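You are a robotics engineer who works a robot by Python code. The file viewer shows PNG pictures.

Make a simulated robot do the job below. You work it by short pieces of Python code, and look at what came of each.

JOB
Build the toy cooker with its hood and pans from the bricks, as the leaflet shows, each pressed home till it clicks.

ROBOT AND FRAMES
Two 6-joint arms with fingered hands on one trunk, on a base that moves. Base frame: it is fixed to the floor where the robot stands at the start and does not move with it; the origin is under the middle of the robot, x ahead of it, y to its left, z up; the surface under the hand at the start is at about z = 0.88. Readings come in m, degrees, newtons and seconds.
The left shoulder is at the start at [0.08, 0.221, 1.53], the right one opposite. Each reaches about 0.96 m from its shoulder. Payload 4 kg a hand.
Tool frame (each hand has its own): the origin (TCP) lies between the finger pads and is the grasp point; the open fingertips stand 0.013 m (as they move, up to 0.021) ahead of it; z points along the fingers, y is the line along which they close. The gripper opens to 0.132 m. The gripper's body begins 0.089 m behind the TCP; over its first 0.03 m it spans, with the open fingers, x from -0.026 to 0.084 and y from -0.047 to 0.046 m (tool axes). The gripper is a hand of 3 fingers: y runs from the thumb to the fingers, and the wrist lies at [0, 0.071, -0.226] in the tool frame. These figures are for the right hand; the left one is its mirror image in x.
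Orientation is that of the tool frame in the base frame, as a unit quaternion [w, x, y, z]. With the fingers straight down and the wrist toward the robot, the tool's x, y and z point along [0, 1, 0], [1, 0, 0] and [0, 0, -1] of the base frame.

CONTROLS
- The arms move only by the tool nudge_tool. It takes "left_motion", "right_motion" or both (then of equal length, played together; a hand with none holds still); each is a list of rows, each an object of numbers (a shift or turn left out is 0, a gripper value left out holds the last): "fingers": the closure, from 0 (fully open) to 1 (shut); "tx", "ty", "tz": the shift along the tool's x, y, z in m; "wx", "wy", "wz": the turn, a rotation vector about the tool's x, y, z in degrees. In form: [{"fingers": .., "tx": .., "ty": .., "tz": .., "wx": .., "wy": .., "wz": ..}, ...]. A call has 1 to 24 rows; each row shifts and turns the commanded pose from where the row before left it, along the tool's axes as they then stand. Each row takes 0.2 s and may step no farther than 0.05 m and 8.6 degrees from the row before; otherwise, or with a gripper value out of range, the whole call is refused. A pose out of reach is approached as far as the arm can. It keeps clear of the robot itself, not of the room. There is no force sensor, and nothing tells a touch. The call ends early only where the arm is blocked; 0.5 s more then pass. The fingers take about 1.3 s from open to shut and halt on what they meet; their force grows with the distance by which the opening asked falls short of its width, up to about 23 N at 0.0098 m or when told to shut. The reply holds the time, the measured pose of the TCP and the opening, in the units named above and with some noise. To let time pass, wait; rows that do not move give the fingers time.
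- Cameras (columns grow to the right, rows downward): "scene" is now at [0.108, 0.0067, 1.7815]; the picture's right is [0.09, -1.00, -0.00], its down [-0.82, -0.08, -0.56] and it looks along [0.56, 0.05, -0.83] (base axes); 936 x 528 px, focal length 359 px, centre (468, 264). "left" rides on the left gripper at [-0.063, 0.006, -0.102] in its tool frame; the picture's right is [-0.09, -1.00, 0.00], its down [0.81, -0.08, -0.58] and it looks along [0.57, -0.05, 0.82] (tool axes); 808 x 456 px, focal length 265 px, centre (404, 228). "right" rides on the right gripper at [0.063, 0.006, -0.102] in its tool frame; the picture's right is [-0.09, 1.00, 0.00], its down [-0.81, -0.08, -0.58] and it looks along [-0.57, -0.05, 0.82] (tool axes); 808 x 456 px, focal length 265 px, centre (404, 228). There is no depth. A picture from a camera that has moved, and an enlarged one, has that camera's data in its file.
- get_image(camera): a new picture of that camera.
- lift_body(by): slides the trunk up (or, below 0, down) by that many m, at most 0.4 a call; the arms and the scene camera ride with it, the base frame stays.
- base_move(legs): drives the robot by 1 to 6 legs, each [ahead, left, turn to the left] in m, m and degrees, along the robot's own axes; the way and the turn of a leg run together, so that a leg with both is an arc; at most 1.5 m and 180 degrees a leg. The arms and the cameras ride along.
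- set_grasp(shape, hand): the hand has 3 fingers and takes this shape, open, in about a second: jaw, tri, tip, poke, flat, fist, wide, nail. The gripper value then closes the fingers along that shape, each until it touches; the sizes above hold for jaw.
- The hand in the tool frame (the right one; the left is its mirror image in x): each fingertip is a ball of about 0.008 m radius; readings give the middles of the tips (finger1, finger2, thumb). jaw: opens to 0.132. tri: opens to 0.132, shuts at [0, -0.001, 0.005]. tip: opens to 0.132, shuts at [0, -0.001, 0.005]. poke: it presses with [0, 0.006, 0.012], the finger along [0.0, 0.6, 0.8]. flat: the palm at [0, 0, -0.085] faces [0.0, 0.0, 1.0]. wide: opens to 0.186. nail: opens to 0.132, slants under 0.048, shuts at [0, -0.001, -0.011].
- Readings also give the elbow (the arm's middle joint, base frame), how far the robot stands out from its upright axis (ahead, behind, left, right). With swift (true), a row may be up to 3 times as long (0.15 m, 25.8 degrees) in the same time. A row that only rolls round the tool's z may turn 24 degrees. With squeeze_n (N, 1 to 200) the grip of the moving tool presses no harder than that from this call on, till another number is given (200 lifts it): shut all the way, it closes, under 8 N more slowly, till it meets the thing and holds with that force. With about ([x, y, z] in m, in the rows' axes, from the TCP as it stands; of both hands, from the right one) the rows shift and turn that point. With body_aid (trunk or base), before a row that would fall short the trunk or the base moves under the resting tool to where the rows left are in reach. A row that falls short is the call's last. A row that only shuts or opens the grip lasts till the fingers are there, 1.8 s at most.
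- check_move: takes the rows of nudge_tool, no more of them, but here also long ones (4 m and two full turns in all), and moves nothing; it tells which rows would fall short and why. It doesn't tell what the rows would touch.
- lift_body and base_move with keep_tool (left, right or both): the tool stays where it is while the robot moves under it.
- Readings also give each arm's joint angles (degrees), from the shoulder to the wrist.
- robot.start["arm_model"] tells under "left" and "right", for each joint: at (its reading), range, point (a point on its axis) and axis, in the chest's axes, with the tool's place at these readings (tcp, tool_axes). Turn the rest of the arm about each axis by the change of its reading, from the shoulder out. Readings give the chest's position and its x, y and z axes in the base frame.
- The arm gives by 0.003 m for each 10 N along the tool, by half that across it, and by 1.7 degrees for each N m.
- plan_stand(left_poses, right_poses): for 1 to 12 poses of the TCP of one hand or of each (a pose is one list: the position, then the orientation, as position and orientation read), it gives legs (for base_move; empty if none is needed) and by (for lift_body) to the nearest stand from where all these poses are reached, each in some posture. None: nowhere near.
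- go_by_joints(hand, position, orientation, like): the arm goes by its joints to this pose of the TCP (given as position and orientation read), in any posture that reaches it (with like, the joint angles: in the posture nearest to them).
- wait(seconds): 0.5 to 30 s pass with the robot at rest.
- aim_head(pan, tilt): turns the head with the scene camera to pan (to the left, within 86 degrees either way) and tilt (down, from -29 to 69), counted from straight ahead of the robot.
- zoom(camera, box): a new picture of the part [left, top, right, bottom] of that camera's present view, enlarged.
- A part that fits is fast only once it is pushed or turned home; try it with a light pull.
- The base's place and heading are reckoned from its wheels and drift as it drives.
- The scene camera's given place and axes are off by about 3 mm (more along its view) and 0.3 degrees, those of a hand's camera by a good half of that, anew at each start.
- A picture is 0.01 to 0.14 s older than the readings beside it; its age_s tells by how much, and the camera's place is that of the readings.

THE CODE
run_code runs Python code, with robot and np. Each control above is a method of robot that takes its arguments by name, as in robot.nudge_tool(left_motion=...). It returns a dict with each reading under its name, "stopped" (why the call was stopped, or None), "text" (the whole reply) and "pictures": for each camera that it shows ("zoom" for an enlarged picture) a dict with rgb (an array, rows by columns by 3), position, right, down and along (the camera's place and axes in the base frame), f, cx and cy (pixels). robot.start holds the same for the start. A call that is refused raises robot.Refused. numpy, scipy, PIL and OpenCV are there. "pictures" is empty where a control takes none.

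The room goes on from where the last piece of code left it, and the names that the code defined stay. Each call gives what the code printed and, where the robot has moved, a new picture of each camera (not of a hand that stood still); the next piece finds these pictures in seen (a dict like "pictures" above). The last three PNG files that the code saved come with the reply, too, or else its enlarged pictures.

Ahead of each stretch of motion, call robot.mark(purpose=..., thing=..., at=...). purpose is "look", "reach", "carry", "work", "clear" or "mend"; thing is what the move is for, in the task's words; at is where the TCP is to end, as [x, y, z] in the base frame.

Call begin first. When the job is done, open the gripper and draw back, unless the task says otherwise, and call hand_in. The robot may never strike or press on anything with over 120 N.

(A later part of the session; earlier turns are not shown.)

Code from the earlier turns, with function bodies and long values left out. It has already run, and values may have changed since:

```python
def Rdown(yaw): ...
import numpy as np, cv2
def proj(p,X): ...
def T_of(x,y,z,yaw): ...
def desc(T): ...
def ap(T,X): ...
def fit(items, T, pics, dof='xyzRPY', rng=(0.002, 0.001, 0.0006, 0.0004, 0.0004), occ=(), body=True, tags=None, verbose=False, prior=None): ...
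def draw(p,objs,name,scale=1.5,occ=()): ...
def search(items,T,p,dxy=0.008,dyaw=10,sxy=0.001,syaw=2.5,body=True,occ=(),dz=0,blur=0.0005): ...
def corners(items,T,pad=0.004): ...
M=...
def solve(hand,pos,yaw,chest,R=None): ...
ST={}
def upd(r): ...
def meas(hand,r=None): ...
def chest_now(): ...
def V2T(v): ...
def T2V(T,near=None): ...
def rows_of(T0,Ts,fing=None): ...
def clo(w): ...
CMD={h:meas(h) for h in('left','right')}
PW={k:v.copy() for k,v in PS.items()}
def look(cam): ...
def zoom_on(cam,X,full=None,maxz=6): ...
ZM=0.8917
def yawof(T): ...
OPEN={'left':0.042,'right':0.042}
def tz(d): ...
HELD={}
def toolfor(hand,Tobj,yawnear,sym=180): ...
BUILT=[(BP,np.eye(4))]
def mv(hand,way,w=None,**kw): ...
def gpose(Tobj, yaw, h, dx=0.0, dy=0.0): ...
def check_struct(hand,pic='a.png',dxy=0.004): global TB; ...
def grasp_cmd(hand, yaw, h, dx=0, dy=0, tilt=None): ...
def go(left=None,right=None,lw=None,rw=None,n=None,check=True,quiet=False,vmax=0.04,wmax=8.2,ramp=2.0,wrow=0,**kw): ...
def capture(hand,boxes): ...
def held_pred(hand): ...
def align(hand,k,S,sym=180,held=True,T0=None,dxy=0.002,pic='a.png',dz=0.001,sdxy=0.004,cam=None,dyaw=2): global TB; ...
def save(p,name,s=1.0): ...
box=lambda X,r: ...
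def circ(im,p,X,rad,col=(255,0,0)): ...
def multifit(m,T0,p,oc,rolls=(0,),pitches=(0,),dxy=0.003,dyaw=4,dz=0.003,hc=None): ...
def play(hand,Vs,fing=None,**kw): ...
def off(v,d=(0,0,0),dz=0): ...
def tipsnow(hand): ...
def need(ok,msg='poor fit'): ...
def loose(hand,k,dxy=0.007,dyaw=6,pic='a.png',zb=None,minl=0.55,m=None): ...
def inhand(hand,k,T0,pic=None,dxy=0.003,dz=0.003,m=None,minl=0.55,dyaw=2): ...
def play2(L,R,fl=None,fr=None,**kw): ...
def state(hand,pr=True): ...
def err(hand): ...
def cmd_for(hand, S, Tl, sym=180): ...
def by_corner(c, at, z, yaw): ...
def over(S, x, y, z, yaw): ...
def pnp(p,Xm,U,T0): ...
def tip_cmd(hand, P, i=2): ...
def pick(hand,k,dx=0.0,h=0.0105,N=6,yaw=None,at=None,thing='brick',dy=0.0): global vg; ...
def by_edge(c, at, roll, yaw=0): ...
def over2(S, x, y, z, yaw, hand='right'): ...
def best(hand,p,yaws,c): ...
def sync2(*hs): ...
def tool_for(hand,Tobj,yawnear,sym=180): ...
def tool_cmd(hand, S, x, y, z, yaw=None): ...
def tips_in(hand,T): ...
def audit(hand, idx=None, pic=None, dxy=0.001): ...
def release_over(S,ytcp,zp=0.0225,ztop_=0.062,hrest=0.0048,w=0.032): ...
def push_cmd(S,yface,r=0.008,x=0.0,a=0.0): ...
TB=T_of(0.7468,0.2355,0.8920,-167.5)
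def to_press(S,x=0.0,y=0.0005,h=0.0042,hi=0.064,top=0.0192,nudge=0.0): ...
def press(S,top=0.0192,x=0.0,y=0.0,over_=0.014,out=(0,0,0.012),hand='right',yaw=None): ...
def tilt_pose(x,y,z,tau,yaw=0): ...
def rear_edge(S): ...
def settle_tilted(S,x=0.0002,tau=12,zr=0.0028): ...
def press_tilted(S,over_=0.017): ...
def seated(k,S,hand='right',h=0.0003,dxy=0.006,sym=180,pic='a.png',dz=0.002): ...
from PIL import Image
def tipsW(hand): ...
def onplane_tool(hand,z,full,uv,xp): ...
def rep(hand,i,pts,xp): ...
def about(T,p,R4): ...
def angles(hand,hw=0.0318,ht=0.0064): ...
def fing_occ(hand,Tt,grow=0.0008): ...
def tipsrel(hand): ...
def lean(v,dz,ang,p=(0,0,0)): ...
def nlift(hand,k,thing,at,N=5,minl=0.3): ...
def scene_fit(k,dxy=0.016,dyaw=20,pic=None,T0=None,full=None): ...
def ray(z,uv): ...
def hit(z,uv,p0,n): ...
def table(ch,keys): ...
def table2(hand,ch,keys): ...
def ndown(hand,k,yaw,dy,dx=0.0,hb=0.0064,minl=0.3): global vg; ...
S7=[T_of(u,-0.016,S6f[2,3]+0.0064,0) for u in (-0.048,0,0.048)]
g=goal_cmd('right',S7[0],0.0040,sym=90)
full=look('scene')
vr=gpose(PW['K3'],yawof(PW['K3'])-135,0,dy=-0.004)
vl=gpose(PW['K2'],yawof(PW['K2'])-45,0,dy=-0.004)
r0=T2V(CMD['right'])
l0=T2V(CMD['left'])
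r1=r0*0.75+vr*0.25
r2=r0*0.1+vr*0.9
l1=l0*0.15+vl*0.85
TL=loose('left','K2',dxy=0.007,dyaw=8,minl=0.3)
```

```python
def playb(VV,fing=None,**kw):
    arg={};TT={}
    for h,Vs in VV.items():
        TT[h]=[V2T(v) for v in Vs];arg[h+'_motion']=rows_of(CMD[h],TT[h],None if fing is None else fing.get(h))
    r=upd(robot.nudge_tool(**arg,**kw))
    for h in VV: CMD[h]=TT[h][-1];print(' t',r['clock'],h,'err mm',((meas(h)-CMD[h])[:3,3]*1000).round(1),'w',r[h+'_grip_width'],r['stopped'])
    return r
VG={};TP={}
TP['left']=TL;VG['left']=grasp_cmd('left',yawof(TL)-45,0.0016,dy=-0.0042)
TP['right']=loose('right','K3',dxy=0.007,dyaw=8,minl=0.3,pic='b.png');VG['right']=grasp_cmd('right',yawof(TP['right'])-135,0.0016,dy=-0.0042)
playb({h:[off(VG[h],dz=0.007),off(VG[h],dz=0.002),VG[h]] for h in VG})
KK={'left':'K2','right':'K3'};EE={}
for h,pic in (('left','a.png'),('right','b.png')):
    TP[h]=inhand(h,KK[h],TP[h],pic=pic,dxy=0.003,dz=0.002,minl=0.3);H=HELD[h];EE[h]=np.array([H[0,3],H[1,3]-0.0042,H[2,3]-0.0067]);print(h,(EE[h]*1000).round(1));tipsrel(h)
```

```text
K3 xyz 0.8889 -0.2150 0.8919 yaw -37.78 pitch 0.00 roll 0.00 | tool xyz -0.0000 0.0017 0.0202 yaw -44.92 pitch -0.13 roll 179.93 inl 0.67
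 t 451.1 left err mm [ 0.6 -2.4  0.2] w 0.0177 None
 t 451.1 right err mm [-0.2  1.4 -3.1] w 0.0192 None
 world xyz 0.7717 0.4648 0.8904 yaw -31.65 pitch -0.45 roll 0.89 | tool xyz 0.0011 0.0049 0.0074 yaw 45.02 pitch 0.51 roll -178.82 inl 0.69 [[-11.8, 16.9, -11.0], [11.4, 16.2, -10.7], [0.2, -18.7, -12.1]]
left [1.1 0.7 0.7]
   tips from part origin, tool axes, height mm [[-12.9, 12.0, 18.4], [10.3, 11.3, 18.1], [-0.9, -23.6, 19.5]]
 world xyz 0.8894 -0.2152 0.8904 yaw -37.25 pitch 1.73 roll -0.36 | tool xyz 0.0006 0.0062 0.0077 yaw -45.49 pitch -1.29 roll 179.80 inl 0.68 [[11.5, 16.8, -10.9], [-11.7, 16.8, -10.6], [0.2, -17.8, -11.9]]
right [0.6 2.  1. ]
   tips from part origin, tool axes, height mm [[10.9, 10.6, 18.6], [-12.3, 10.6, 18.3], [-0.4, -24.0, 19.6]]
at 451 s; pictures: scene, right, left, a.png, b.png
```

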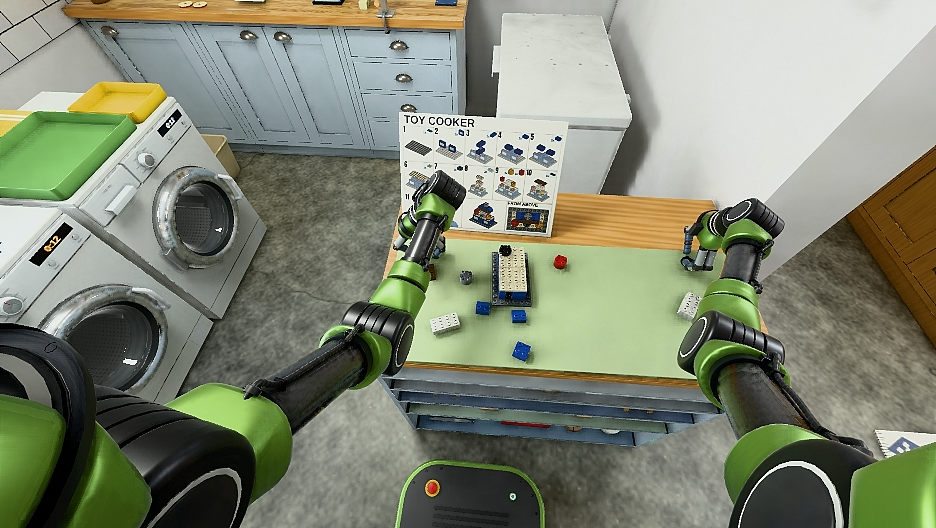

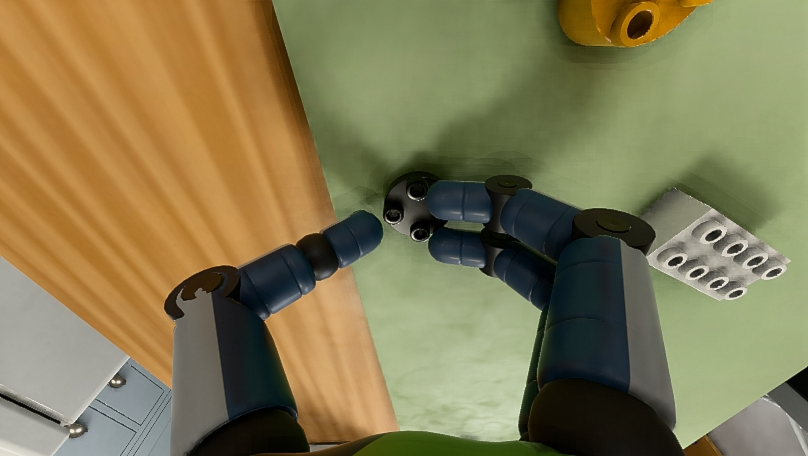

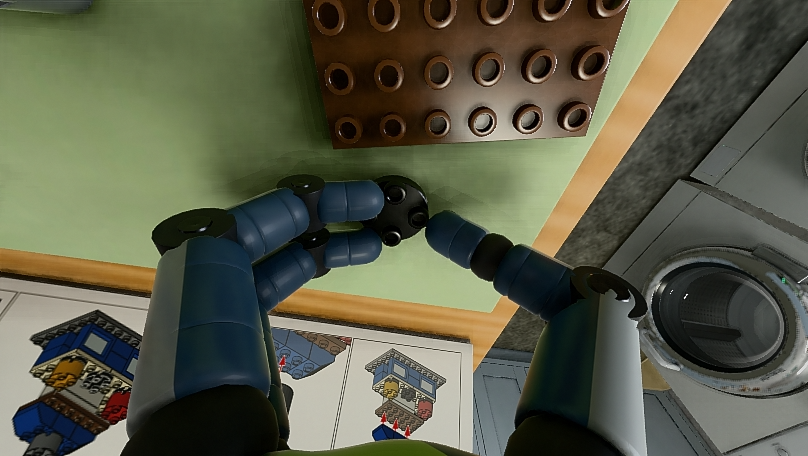

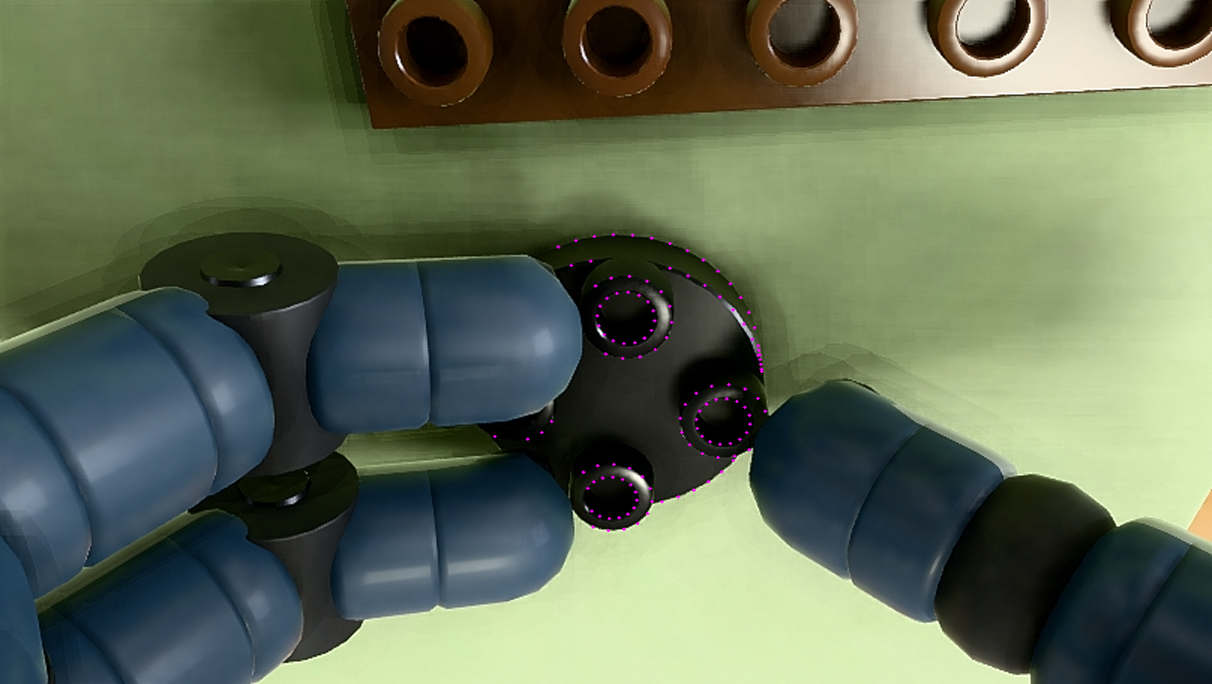

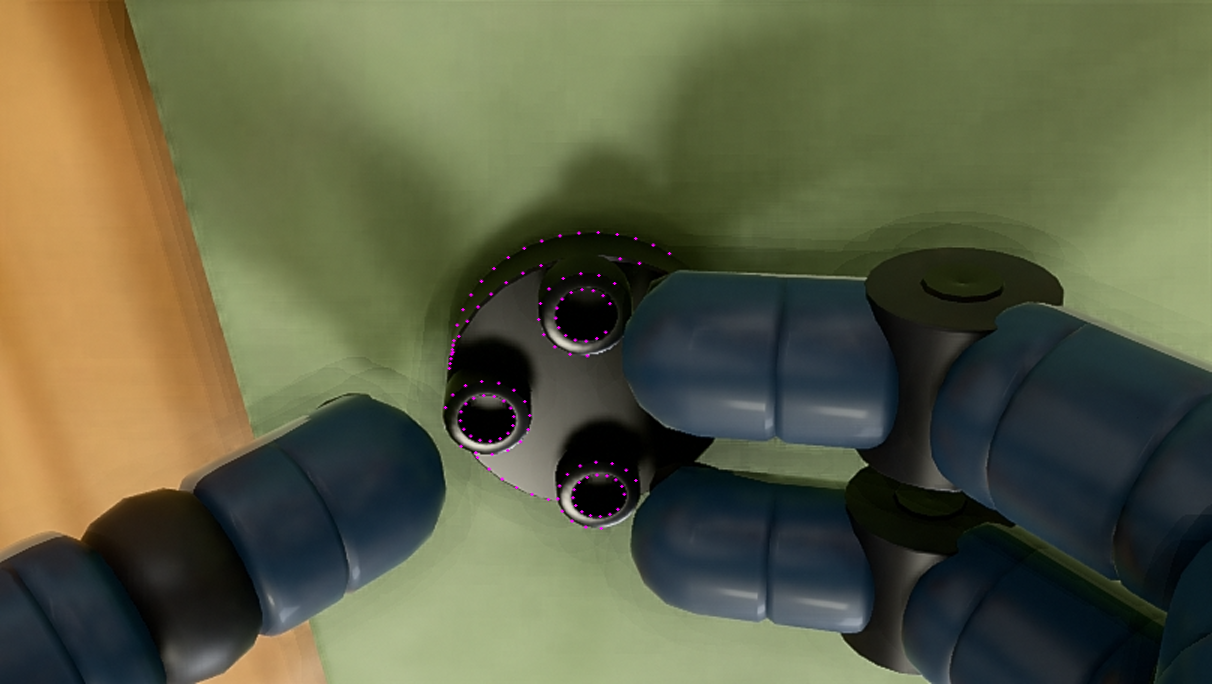

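```python
r=upd(robot.nudge_tool(left_motion=[{'fingers':1.0}],right_motion=[{'fingers':1.0}],squeeze_n=5));OPEN['left']=OPEN['right']=0.0
print(r['left_grip_width'],r['right_grip_width'])
for h,pic in (('left','a.png'),('right','b.png')):
    TP[h]=inhand(h,KK[h],TP[h],pic=pic,dxy=0.003,dz=0.002,minl=0.3,dyaw=4);tipsrel(h)
need(0.008<r['left_grip_width']<0.016 and 0.008<r['right_grip_width']<0.016)
robot.mark(purpose='carry',thing='black round plates',at=[float(x) for x in ap(TB@S7[1],np.array([[0,0,0.0065]]))[0]])
playb({h:[off(VG[h],dz=0.003),off(VG[h],dz=0.009)] for h in VG})
for h,pic in (('left','a.png'),('right','b.png')):
    TP[h]=inhand(h,KK[h],tz(0.006)@TP[h],pic=pic,dxy=0.003,dz=0.006,minl=0.3);tipsrel(h)
```

```text
0.0108 0.0108
 world xyz 0.7725 0.4644 0.8914 yaw -31.71 pitch -2.87 roll -0.87 | tool xyz 0.0011 0.0043 0.0079 yaw 45.18 pitch 2.84 roll 179.40 inl 0.75 [[-11.9, 13.9, -10.0], [11.6, 14.3, -9.7], [-0.5, -13.8, -12.0]]
   tips from part origin, tool axes, height mm [[-13.0, 9.6, 17.9], [10.5, 10.0, 17.6], [-1.6, -18.1, 19.9]]
 world xyz 0.8928 -0.2138 0.8898 yaw -37.67 pitch 1.59 roll 0.12 | tool xyz 0.0001 0.0032 0.0088 yaw -45.02 pitch -1.29 roll -179.76 inl 0.77 [[11.4, 13.6, -9.9], [-11.8, 12.8, -10.4], [-0.6, -15.2, -11.9]]
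   tips from part origin, tool axes, height mm [[11.3, 10.4, 18.7], [-11.9, 9.6, 19.2], [-0.7, -18.4, 20.7]]
 t 453.2 left err mm [ 1.1 -1.9 -1.2] w 0.0103 None
 t 453.2 right err mm [-1.   1.  -1.6] w 0.01 None
 world xyz 0.7721 0.4670 0.8965 yaw -31.55 pitch -3.10 roll -1.04 | tool xyz 0.0016 0.0037 0.0091 yaw 45.04 pitch 3.07 roll 179.24 inl 0.61 [[-12.6, 12.8, -10.0], [12.2, 12.8, -9.8], [-0.5, -13.8, -12.0]]
   tips from part origin, tool axes, height mm [[-14.2, 9.1, 19.1], [10.6, 9.1, 18.9], [-2.1, -17.5, 21.1]]
 world xyz 0.8923 -0.2131 0.9004 yaw -37.50 pitch 1.90 roll 0.20 | tool xyz 0.0003 0.0029 0.0083 yaw -45.21 pitch -1.58 roll -179.54 inl 0.73 [[11.4, 13.6, -9.9], [-11.8, 12.8, -10.4], [-0.6, -15.2, -11.9]]
   tips from part origin, tool axes, height mm [[11.1, 10.7, 18.2], [-12.1, 9.9, 18.7], [-0.9, -18.1, 20.2]]
at 453 s; pictures: scene, right, left, a.png, b.png
```

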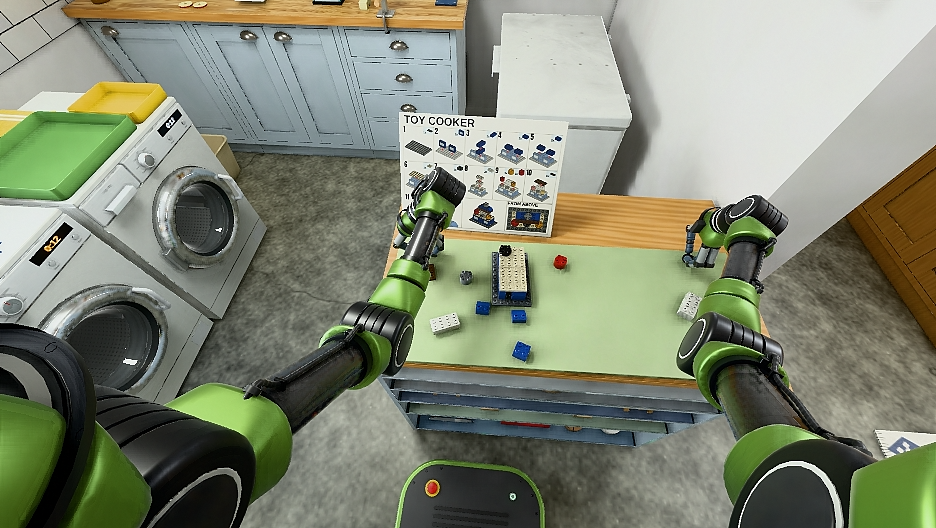

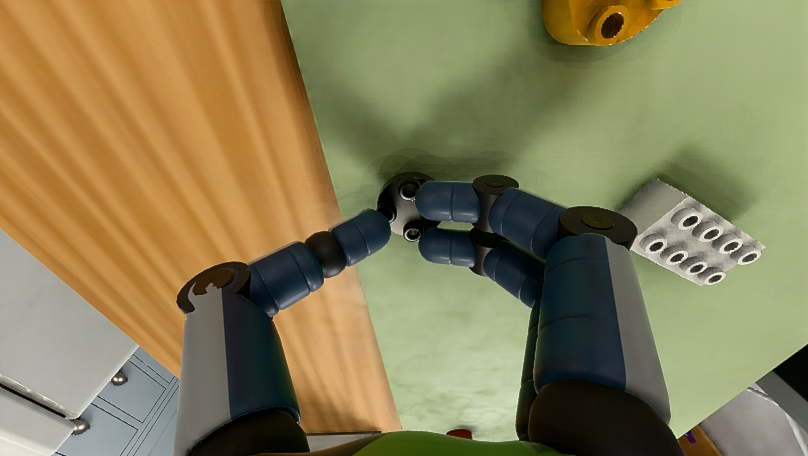

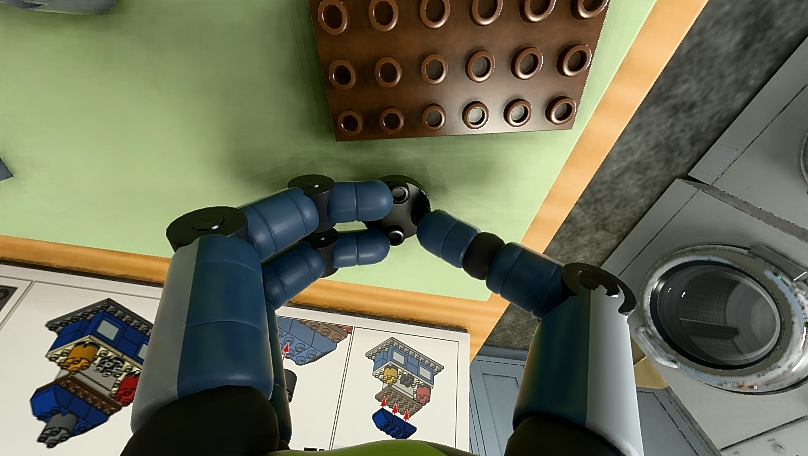

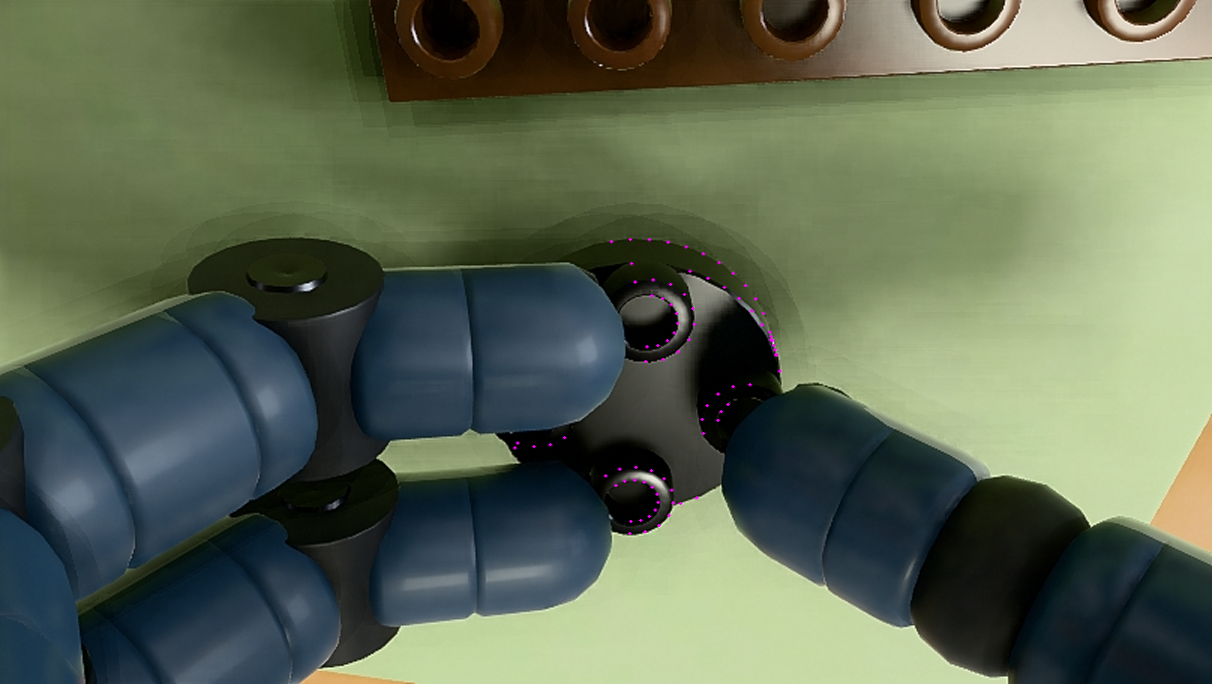

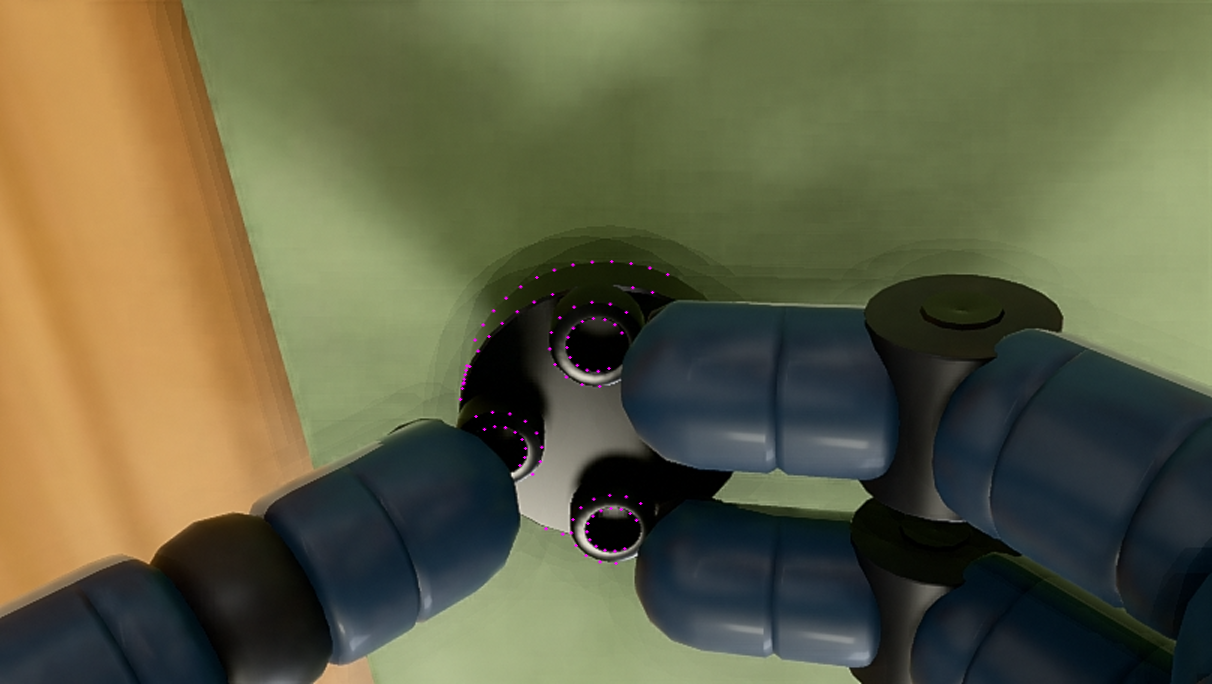

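```python
vl=toolfor('left',TB@S7[1]@tz(0.012),-125,sym=90);print(vl,solve('left',vl[:3],vl[3],chest_now()))
l0=T2V(CMD['left']);r0=T2V(CMD['right'],-172)
l1=l0*0.85+vl*0.15;l1[2]=0.95;l2=l0*0.3+vl*0.7;l2[2]=0.978
vr=np.array([0.80,-0.07,0.972,-152,0,0]);r1=r0*0.8+vr*0.2;r1[2]=0.945
go(left=[l1,l2,vl],right=[r1,vr])
align('left','K2',S7[1],sym=90,dxy=0.002,sdxy=0.005);err('left')
```

```text
[   0.74624611    0.25089781    0.96419009 -124.99258273    3.1066936    -0.00326311] (array([ -33.14891847,   31.40041428,   76.22476691,  -39.86823079,  -98.38948418, -107.76131496]), np.float64(16.610515824869637))
 t 455.4 left 8 rows; meas [   0.7476    0.2489    0.9629 -124.8038    3.0829   -0.1256] err mm [ 1.4 -2.  -1.3] w 0.0048 chest z 1.4214
 t 455.4 right 8 rows; meas [   0.7991   -0.0675    0.9736 -151.8489    0.2355    0.3931] err mm [-0.9  2.5  1.6] w 0.0099 chest z 1.4214
 in-hand change [-0.42 -1.11 -1.2   4.37  3.63 -0.37]
 struct xyz 0.7488 0.2300 0.8911 yaw -170.29 pitch 0.19 roll 0.04 inl 0.74 n 2779 | part inl 0.27 n 51
 part vs slot: mm [-0.02  0.66  9.88] deg [-3.74  4.09 -0.07] | tool [   0.748     0.2484    0.9619 -124.9212    3.2102   -0.1186]
   settled err mm [ 1.8 -2.5 -2.3]
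at 455 s; pictures: scene, right, left, a.png
```

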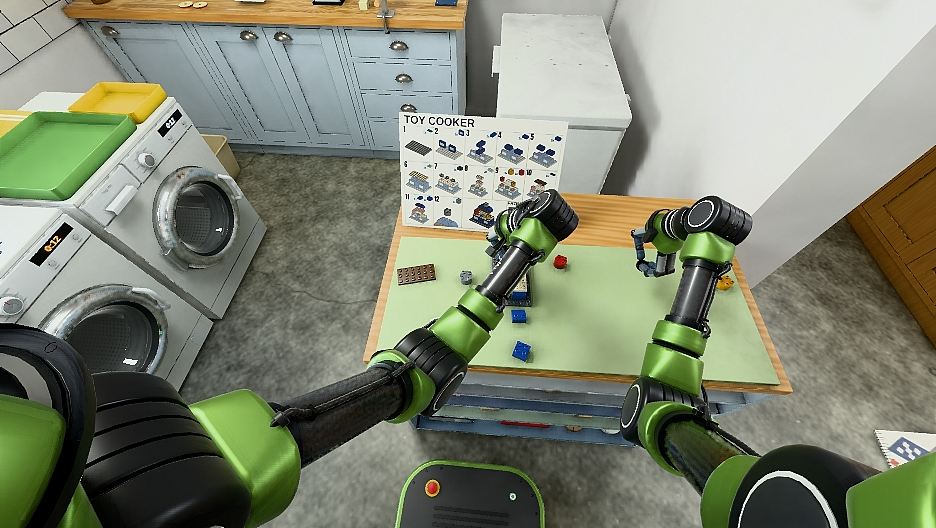

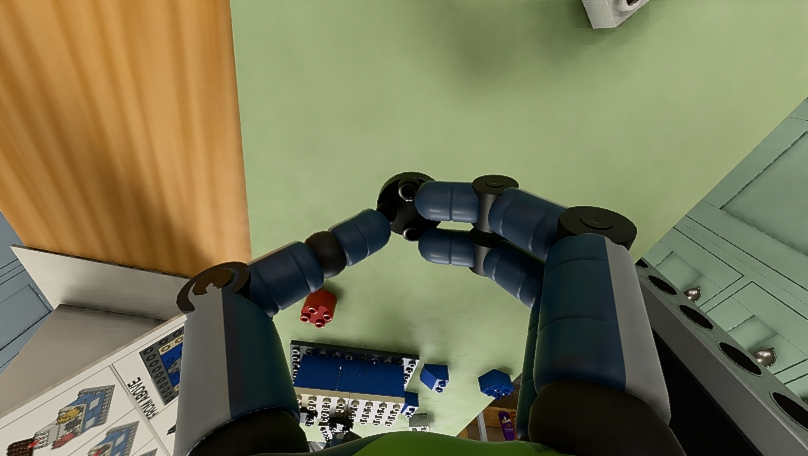

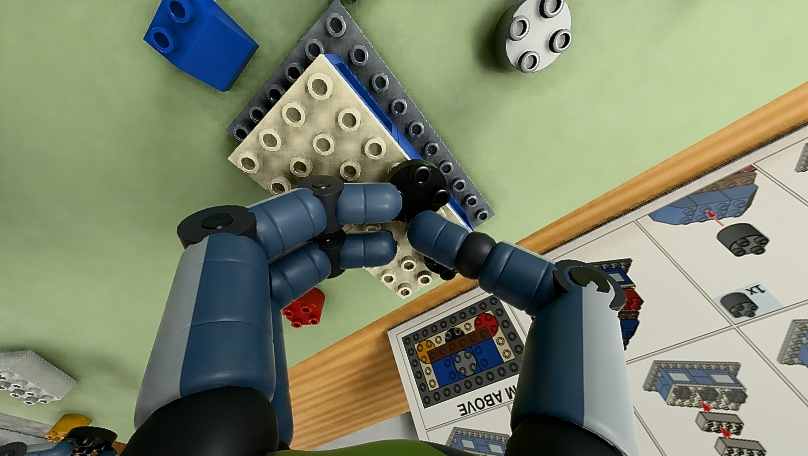

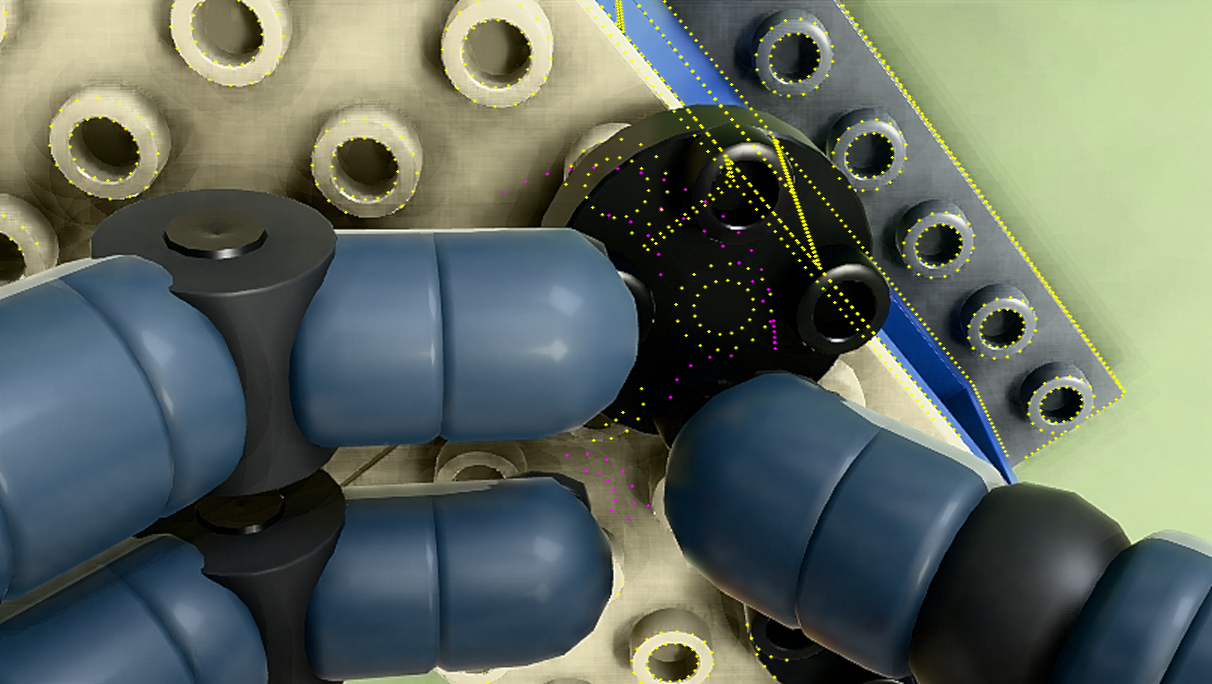

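```python
r=upd(robot.get_image(camera='left')) if False else None
print(ST['left_fingertips'],ST['left_grip_width'])
m=M['K'];T0=TB@S7[1]@T_of(0,-0.010,0.0045,0)
full,(p,)=capture('left',[corners(m,T0,0.016)]);oc=fing_occ('left',full['tool'])
best=[]
for yw0 in (-30,0,30):
    T,s_=search(m,T0@T_of(0,0,0,yw0),p,dxy=0.008,dyaw=16,sxy=0.001,syaw=4,occ=oc,dz=0.002)
    T,i=fit(m,T,[p],occ=oc,rng=(0.001,0.0007,0.0005,0.0004,0.0003));best.append((i['inl'],T));print(s_,i['inl'],desc(np.linalg.inv(TB@S7[1])@T))
T=max(best,key=lambda b:b[0])[1];draw(p,[(m,T)],'a.png',occ=oc);print('tool',desc(np.linalg.inv(full['tool'])@T))
z=zoom_on('right',corners(m,T,0.03),look('right'));Image.fromarray(z['rgb'][::-1,::-1].copy()).save('b.png')
```

```text
[[-0.0119, 0.0098, -0.0109], [0.0118, 0.0105, -0.0103], [-0.0006, -0.0102, -0.013]] 0.0048
0.2302494405462364 0.41904761904761906 xyz -0.0004 -0.0082 0.0033 yaw -21.64 pitch -0.88 roll -1.37
0.32312640179731267 0.4423076923076923 xyz -0.0029 -0.0086 0.0033 yaw 1.34 pitch 1.32 roll 6.12
0.25641414709056576 0.3627450980392157 xyz -0.0017 -0.0094 0.0057 yaw 12.84 pitch 0.62 roll -0.91
tool xyz -0.0037 -0.0041 0.0175 yaw 133.96 pitch -0.78 roll -170.71
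at 455 s; pictures: a.png, b.png
```

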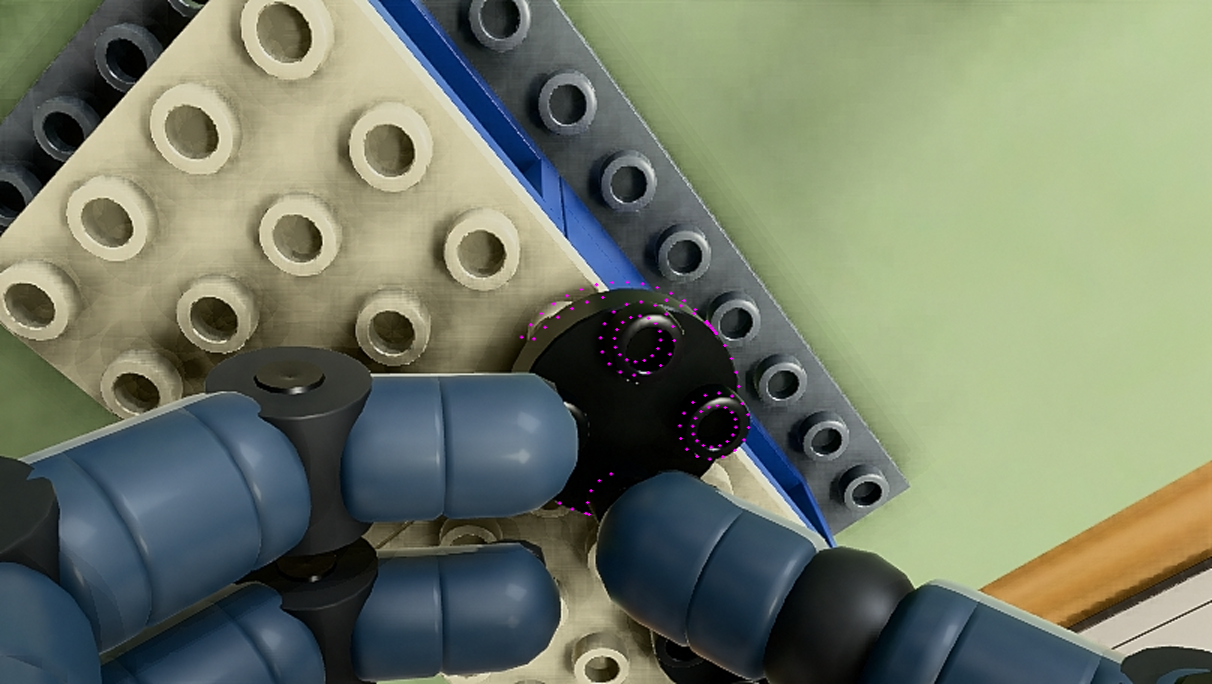

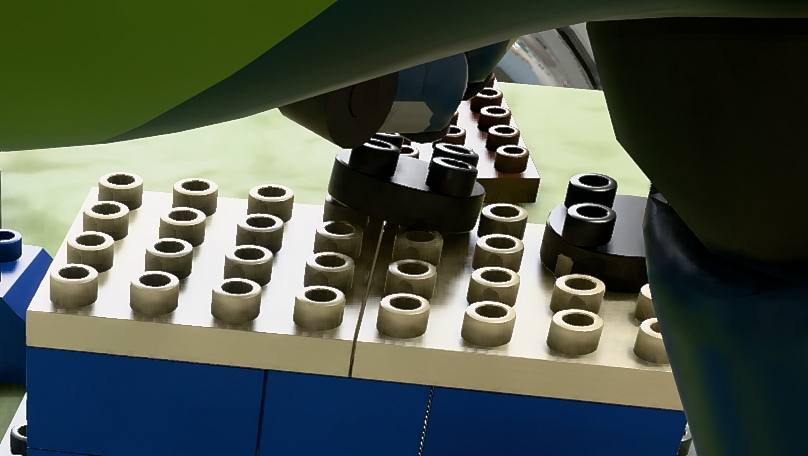

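```python
from scipy.optimize import least_squares
from scipy.spatial.transform import Rotation as Rot
zr=z;zl=p
Pm=np.array([[0.008,-0.008,0.01085],[-0.008,-0.008,0.01085],[0.008,0.008,0.01085],[-0.008,0.008,0.01085]])
uvl=np.array([[651,341],[717,423]])/1.5
uvr=np.array([807,455])-np.array([[388,137],[455,150],[375,146],[452,164]])
Ts=TB@S7[1]
def mk(x):
    T=np.eye(4);T[:3,:3]=Rot.from_rotvec(x[3:6]).as_matrix();T[:3,3]=x[:3];return Ts@T
def res_(x):
    X=ap(mk(x),Pm);return np.r_[(proj(zl,X[:2])-uvl).ravel(),(proj(zr,X)-uvr-x[6:8]*1000).ravel(),x[6:8]*1000/4]
s=least_squares(res_,[0,-0.008,0.006,0,0,0,0,0],x_scale=[1e-3]*3+[0.05]*3+[1e-3]*2);print(s.x[:3]*1000,np.degrees(s.x[3:6]),s.x[6:]*1000,s.fun.round(1))
T=mk(s.x);T,i=fit(m,T,[p],occ=oc,rng=(0.0008,0.0006,0.0004,0.0003));print(i['inl'],desc(np.linalg.inv(Ts)@T));print('tool',desc(np.linalg.inv(full['tool'])@T))
draw(p,[(m,T)],'a.png',occ=oc);draw(zr,[(m,T),(BUILT[-4:],TB)],'b.png')
print((ap(np.linalg.inv(T)@full['tool'],np.array(ST['left_fingertips']))*1000).round(1))
```

```text
[-1.84823492 -8.80210042  3.49001572] [ 9.95894904 -6.00734708 -2.62727336] [ 4.4105948  -4.17931938] [ 0.3 -1.3 -0.   1.4  4.9  1.9 -3.8 -2.   0.3 -0.3 -1.1  0.1  1.1 -1. ]
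0.42718446601941745 xyz -0.0033 -0.0080 0.0021 yaw -4.70 pitch -1.59 roll 13.70
tool xyz -0.0029 -0.0039 0.0186 yaw 140.16 pitch 1.79 roll -163.09
[[16.6 13.  26.4]
 [-1.2 28.  21.8]
 [-4.8  6.  31.4]]
at 455 s; pictures: a.png, b.png
```

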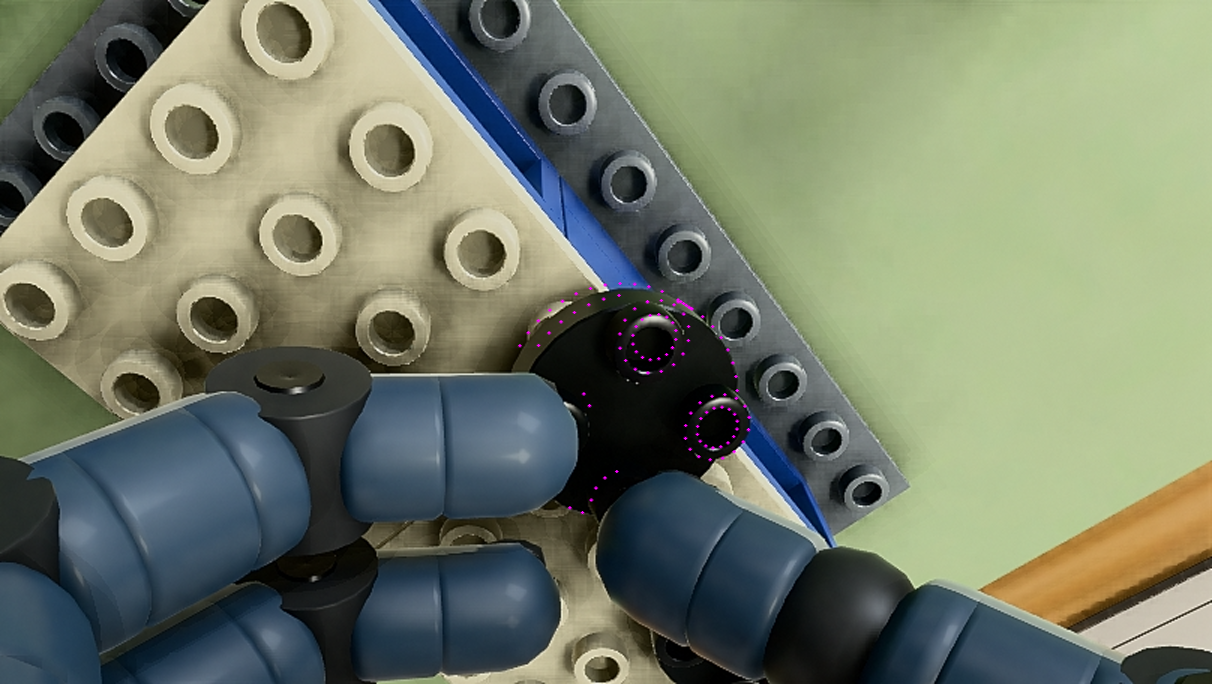

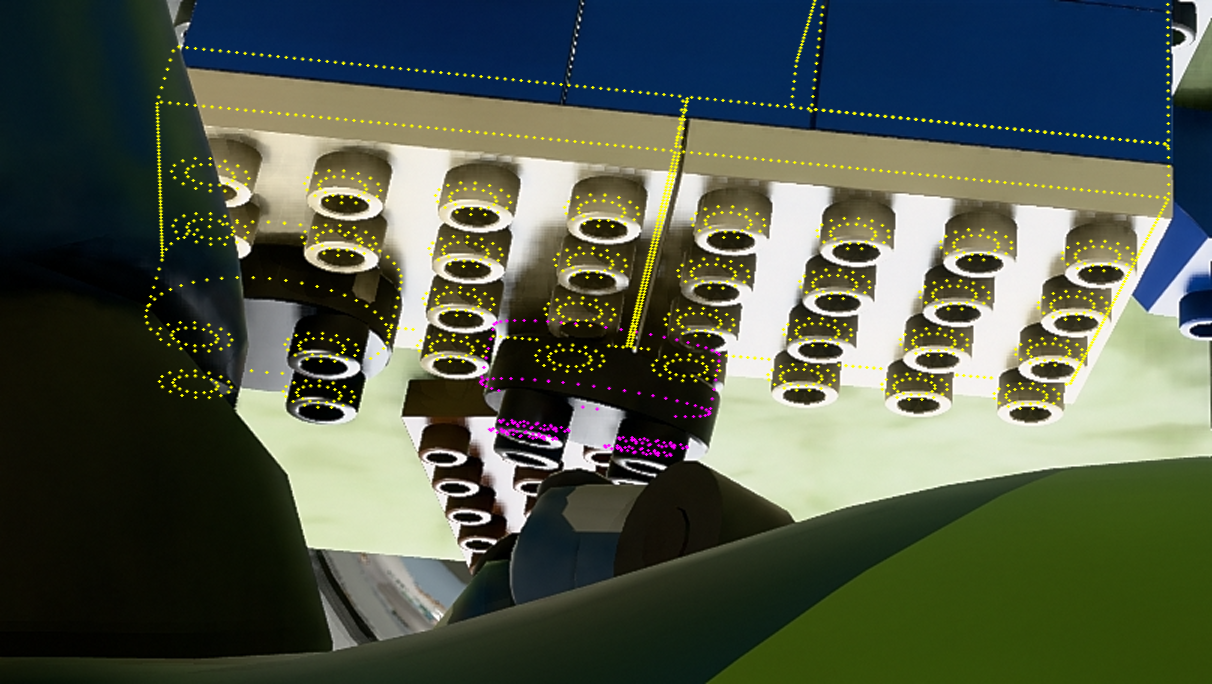

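```python
TBr,ir=fit(BUILT[-3:-1],TB,[zr],dof='xyzY',rng=(0.003,0.002,0.001,0.0006,0.0004));print(desc(TBr),ir['inl'])
C=TBr@np.linalg.inv(TB)
zr2=dict(zr);Ci=np.linalg.inv(C);zr2['position']=ap(Ci,np.array([zr['position']]))[0]
for kx in ('right','down','along'): zr2[kx]=Ci[:3,:3]@np.array(zr[kx])
def res_(x):
    X=ap(mk(x),Pm);return np.r_[(proj(zl,X[:2])-uvl).ravel(),(proj(zr2,X)-uvr).ravel()]
s=least_squares(res_,[0,-0.008,0.006,0,0,0],x_scale=[1e-3]*3+[0.05]*3);print(s.x[:3]*1000,np.degrees(s.x[3:6]),s.fun.round(1))
T=mk(s.x);T,i=fit(m,T,[p,zr2],occ=oc,rng=(0.0008,0.0006,0.0004,0.0003));print(i['inl'],desc(np.linalg.inv(Ts)@T));print('tool',desc(np.linalg.inv(full['tool'])@T))
draw(p,[(m,T)],'a.png',occ=oc);draw(zr2,[(m,T),(BUILT[-4:],TB)],'b.png')
print((ap(np.linalg.inv(T)@full['tool'],np.array(ST['left_fingertips']))*1000).round(1))
```

```text
xyz 0.7454 0.2425 0.8880 yaw -169.18 pitch 0.19 roll 0.04 0.25
[-3.36122406 -8.67214455  3.3199001 ] [10.83487236 -6.59422588 -0.82976039] [ 3.6  4.1  4.5  4.2  8.9  0.3  2.3 -2.9 -0.2 -0.6  0.7  0.7]
0.5104602510460251 xyz -0.0032 -0.0081 0.0037 yaw -0.26 pitch -6.50 roll 11.00
tool xyz -0.0031 -0.0039 0.0170 yaw 136.00 pitch 6.94 roll -165.80
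[[19.1  9.9 24.1]
 [ 2.6 26.7 21.3]
 [-2.5  4.8 30.3]]
at 455 s; pictures: a.png, b.png
```

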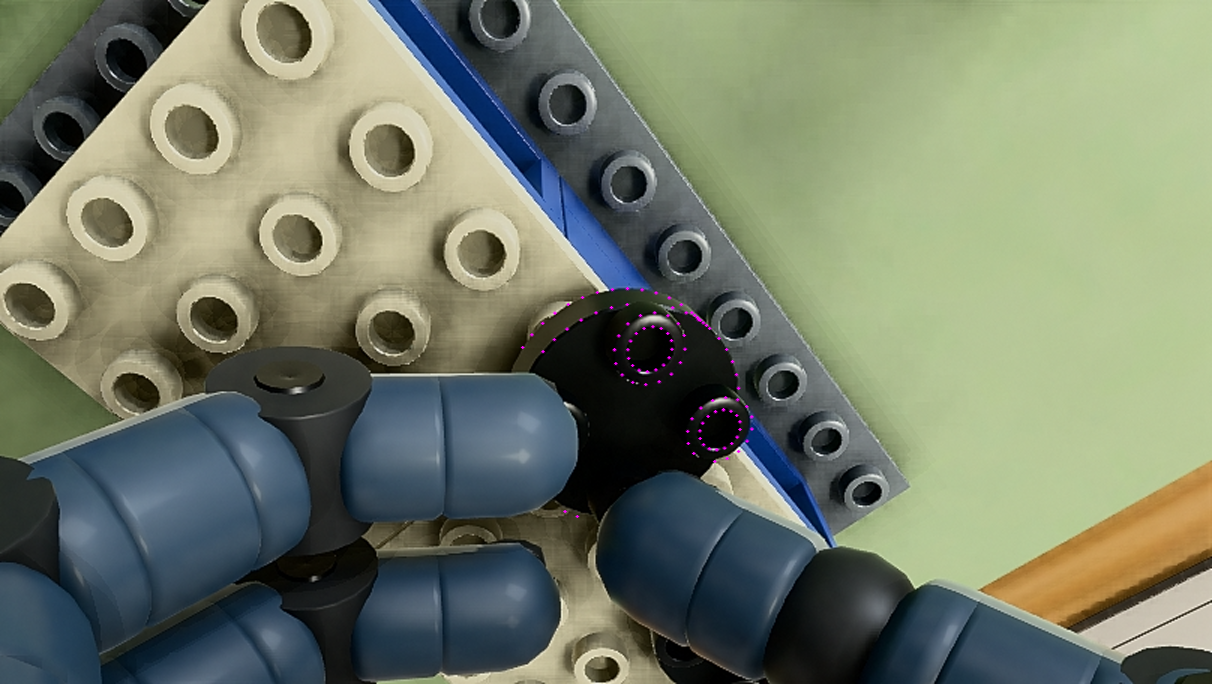

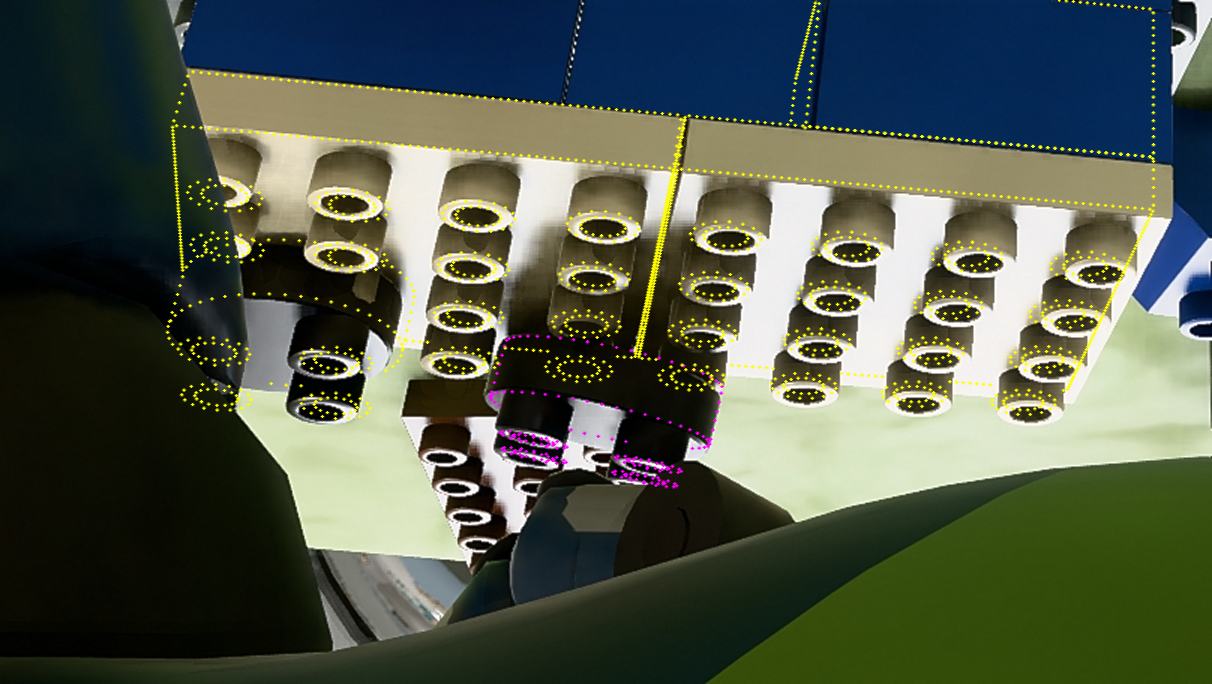

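```python
TK=T.copy();Tt=full['tool']
TP['right']=inhand('right','K3',meas('right')@HELD['right'],pic='c.png',dxy=0.002,dz=0.002,minl=0.3)
def nail_pose(T,yawnear,dy,z,dx=0.0):
    best=None
    for k in range(4):
        R=T[:3,:3]@Rdown(45+90*k);G=np.eye(4);G[:3,:3]=R;G[:3,3]=T[:3,3]+R@np.array([dx,dy,-z])
        v=T2V(G,yawnear)
        if best is None or abs(v[3]-yawnear)<abs(best[1][3]-yawnear): best=(G,v)
    return best[0]
def to_cmd(hand,G,Tt): return T2V(CMD[hand]@np.linalg.inv(Tt)@G,T2V(CMD[hand])[3])
vh=to_cmd('left',nail_pose(TK,-125,-0.004,0.020),Tt);print(vh,solve('left',vh[:3],vh[3],chest_now(),R=V2T(vh)[:3,:3]))
```

```text
world xyz 0.7956 -0.0693 0.9642 yaw -16.49 pitch 2.50 roll -0.55 | tool xyz 0.0002 0.0029 0.0087 yaw -45.52 pitch -2.37 roll 179.33 inl 0.74 [[11.4, 13.6, -9.9], [-11.8, 12.8, -10.4], [-0.6, -15.2, -11.9]]
[   0.74971464    0.26410482    0.96613606 -125.00272325  -12.02639789    4.46495739] (array([ -26.40072674,   31.06570825,   78.56976136,  -25.96477222,  -98.30192932, -110.3951581 ]), np.float64(16.698070683758246))
at 455 s; pictures: c.png
```

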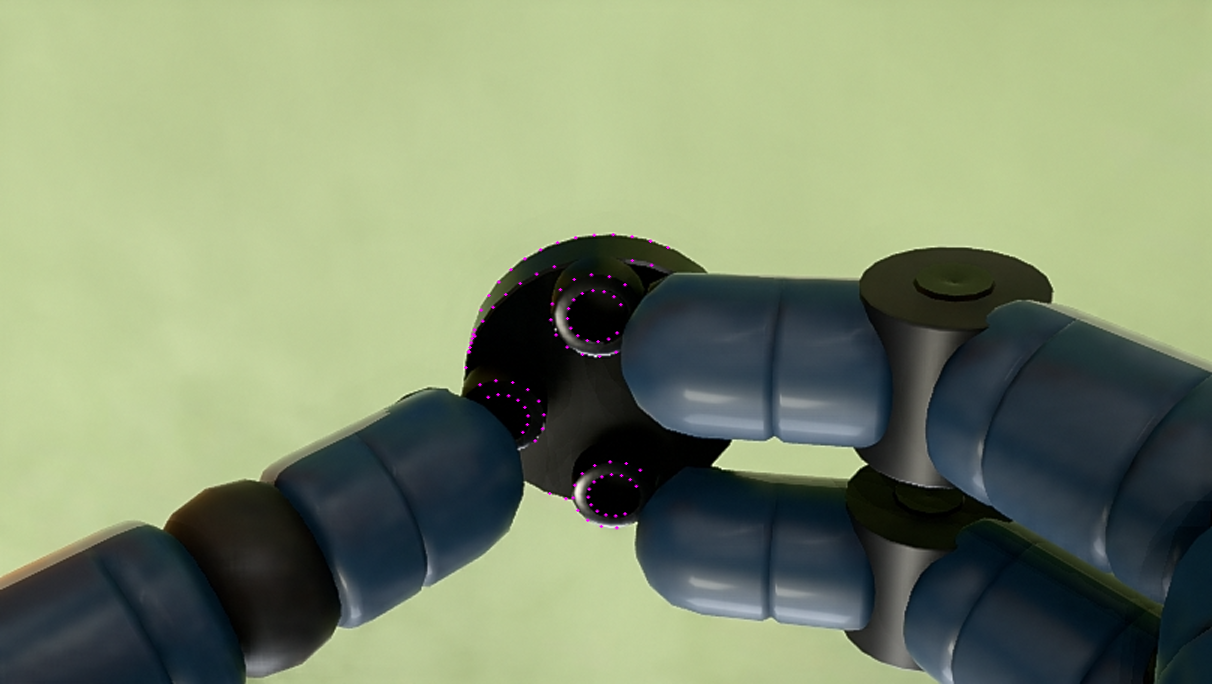

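```python
robot.mark(purpose='mend',thing='black round plate',at=[0.749,0.261,0.953])
mv('left',[vh],w=0.019,squeeze_n=200)
def side_pic(X):
    z=zoom_on('right',X,look('right'))
    TBr,ir=fit(BUILT[-3:-1],TB,[z],dof='xyzY',rng=(0.003,0.002,0.001,0.0006,0.0004))
    Ci=np.linalg.inv(TBr@np.linalg.inv(TB));z2=dict(z);z2['position']=ap(Ci,np.array([z['position']]))[0]
    for kx in ('right','down','along'): z2[kx]=Ci[:3,:3]@np.array(z[kx])
    return z2
Trel=np.linalg.inv(TB)@TK
full,oc=check_struct('left',pic=None,dxy=0.003)
T0=TB@Trel;p=zoom_on('left',corners(m,T0,0.012),full)
T,i=fit(m,T0,[p],occ=oc,rng=(0.0012,0.0008,0.0006,0.0004,0.0003));print(i['inl'],i['n'],desc(np.linalg.inv(TB@S7[1])@T));print('tool',desc(np.linalg.inv(full['tool'])@T))
draw(p,[(m,T)],'a.png',occ=oc);TK=T;Tt=full['tool']
```

```text
t 456.6 left 3 rows; meas [   0.7496    0.2612    0.9639 -125.0106  -11.8371    4.4557] err mm [-0.1 -2.9 -2.2] w 0.0188 chest z 1.4214
 struct xyz 0.7475 0.2308 0.8930 yaw -170.25 pitch 0.08 roll 0.06 inl 0.67 n 1649
0.8057553956834532 139 xyz -0.0030 -0.0080 0.0026 yaw -0.80 pitch -8.00 roll 9.23
tool xyz 0.0003 0.0030 0.0212 yaw 135.06 pitch 1.44 roll 178.20
at 457 s; pictures: scene, left, a.png
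```

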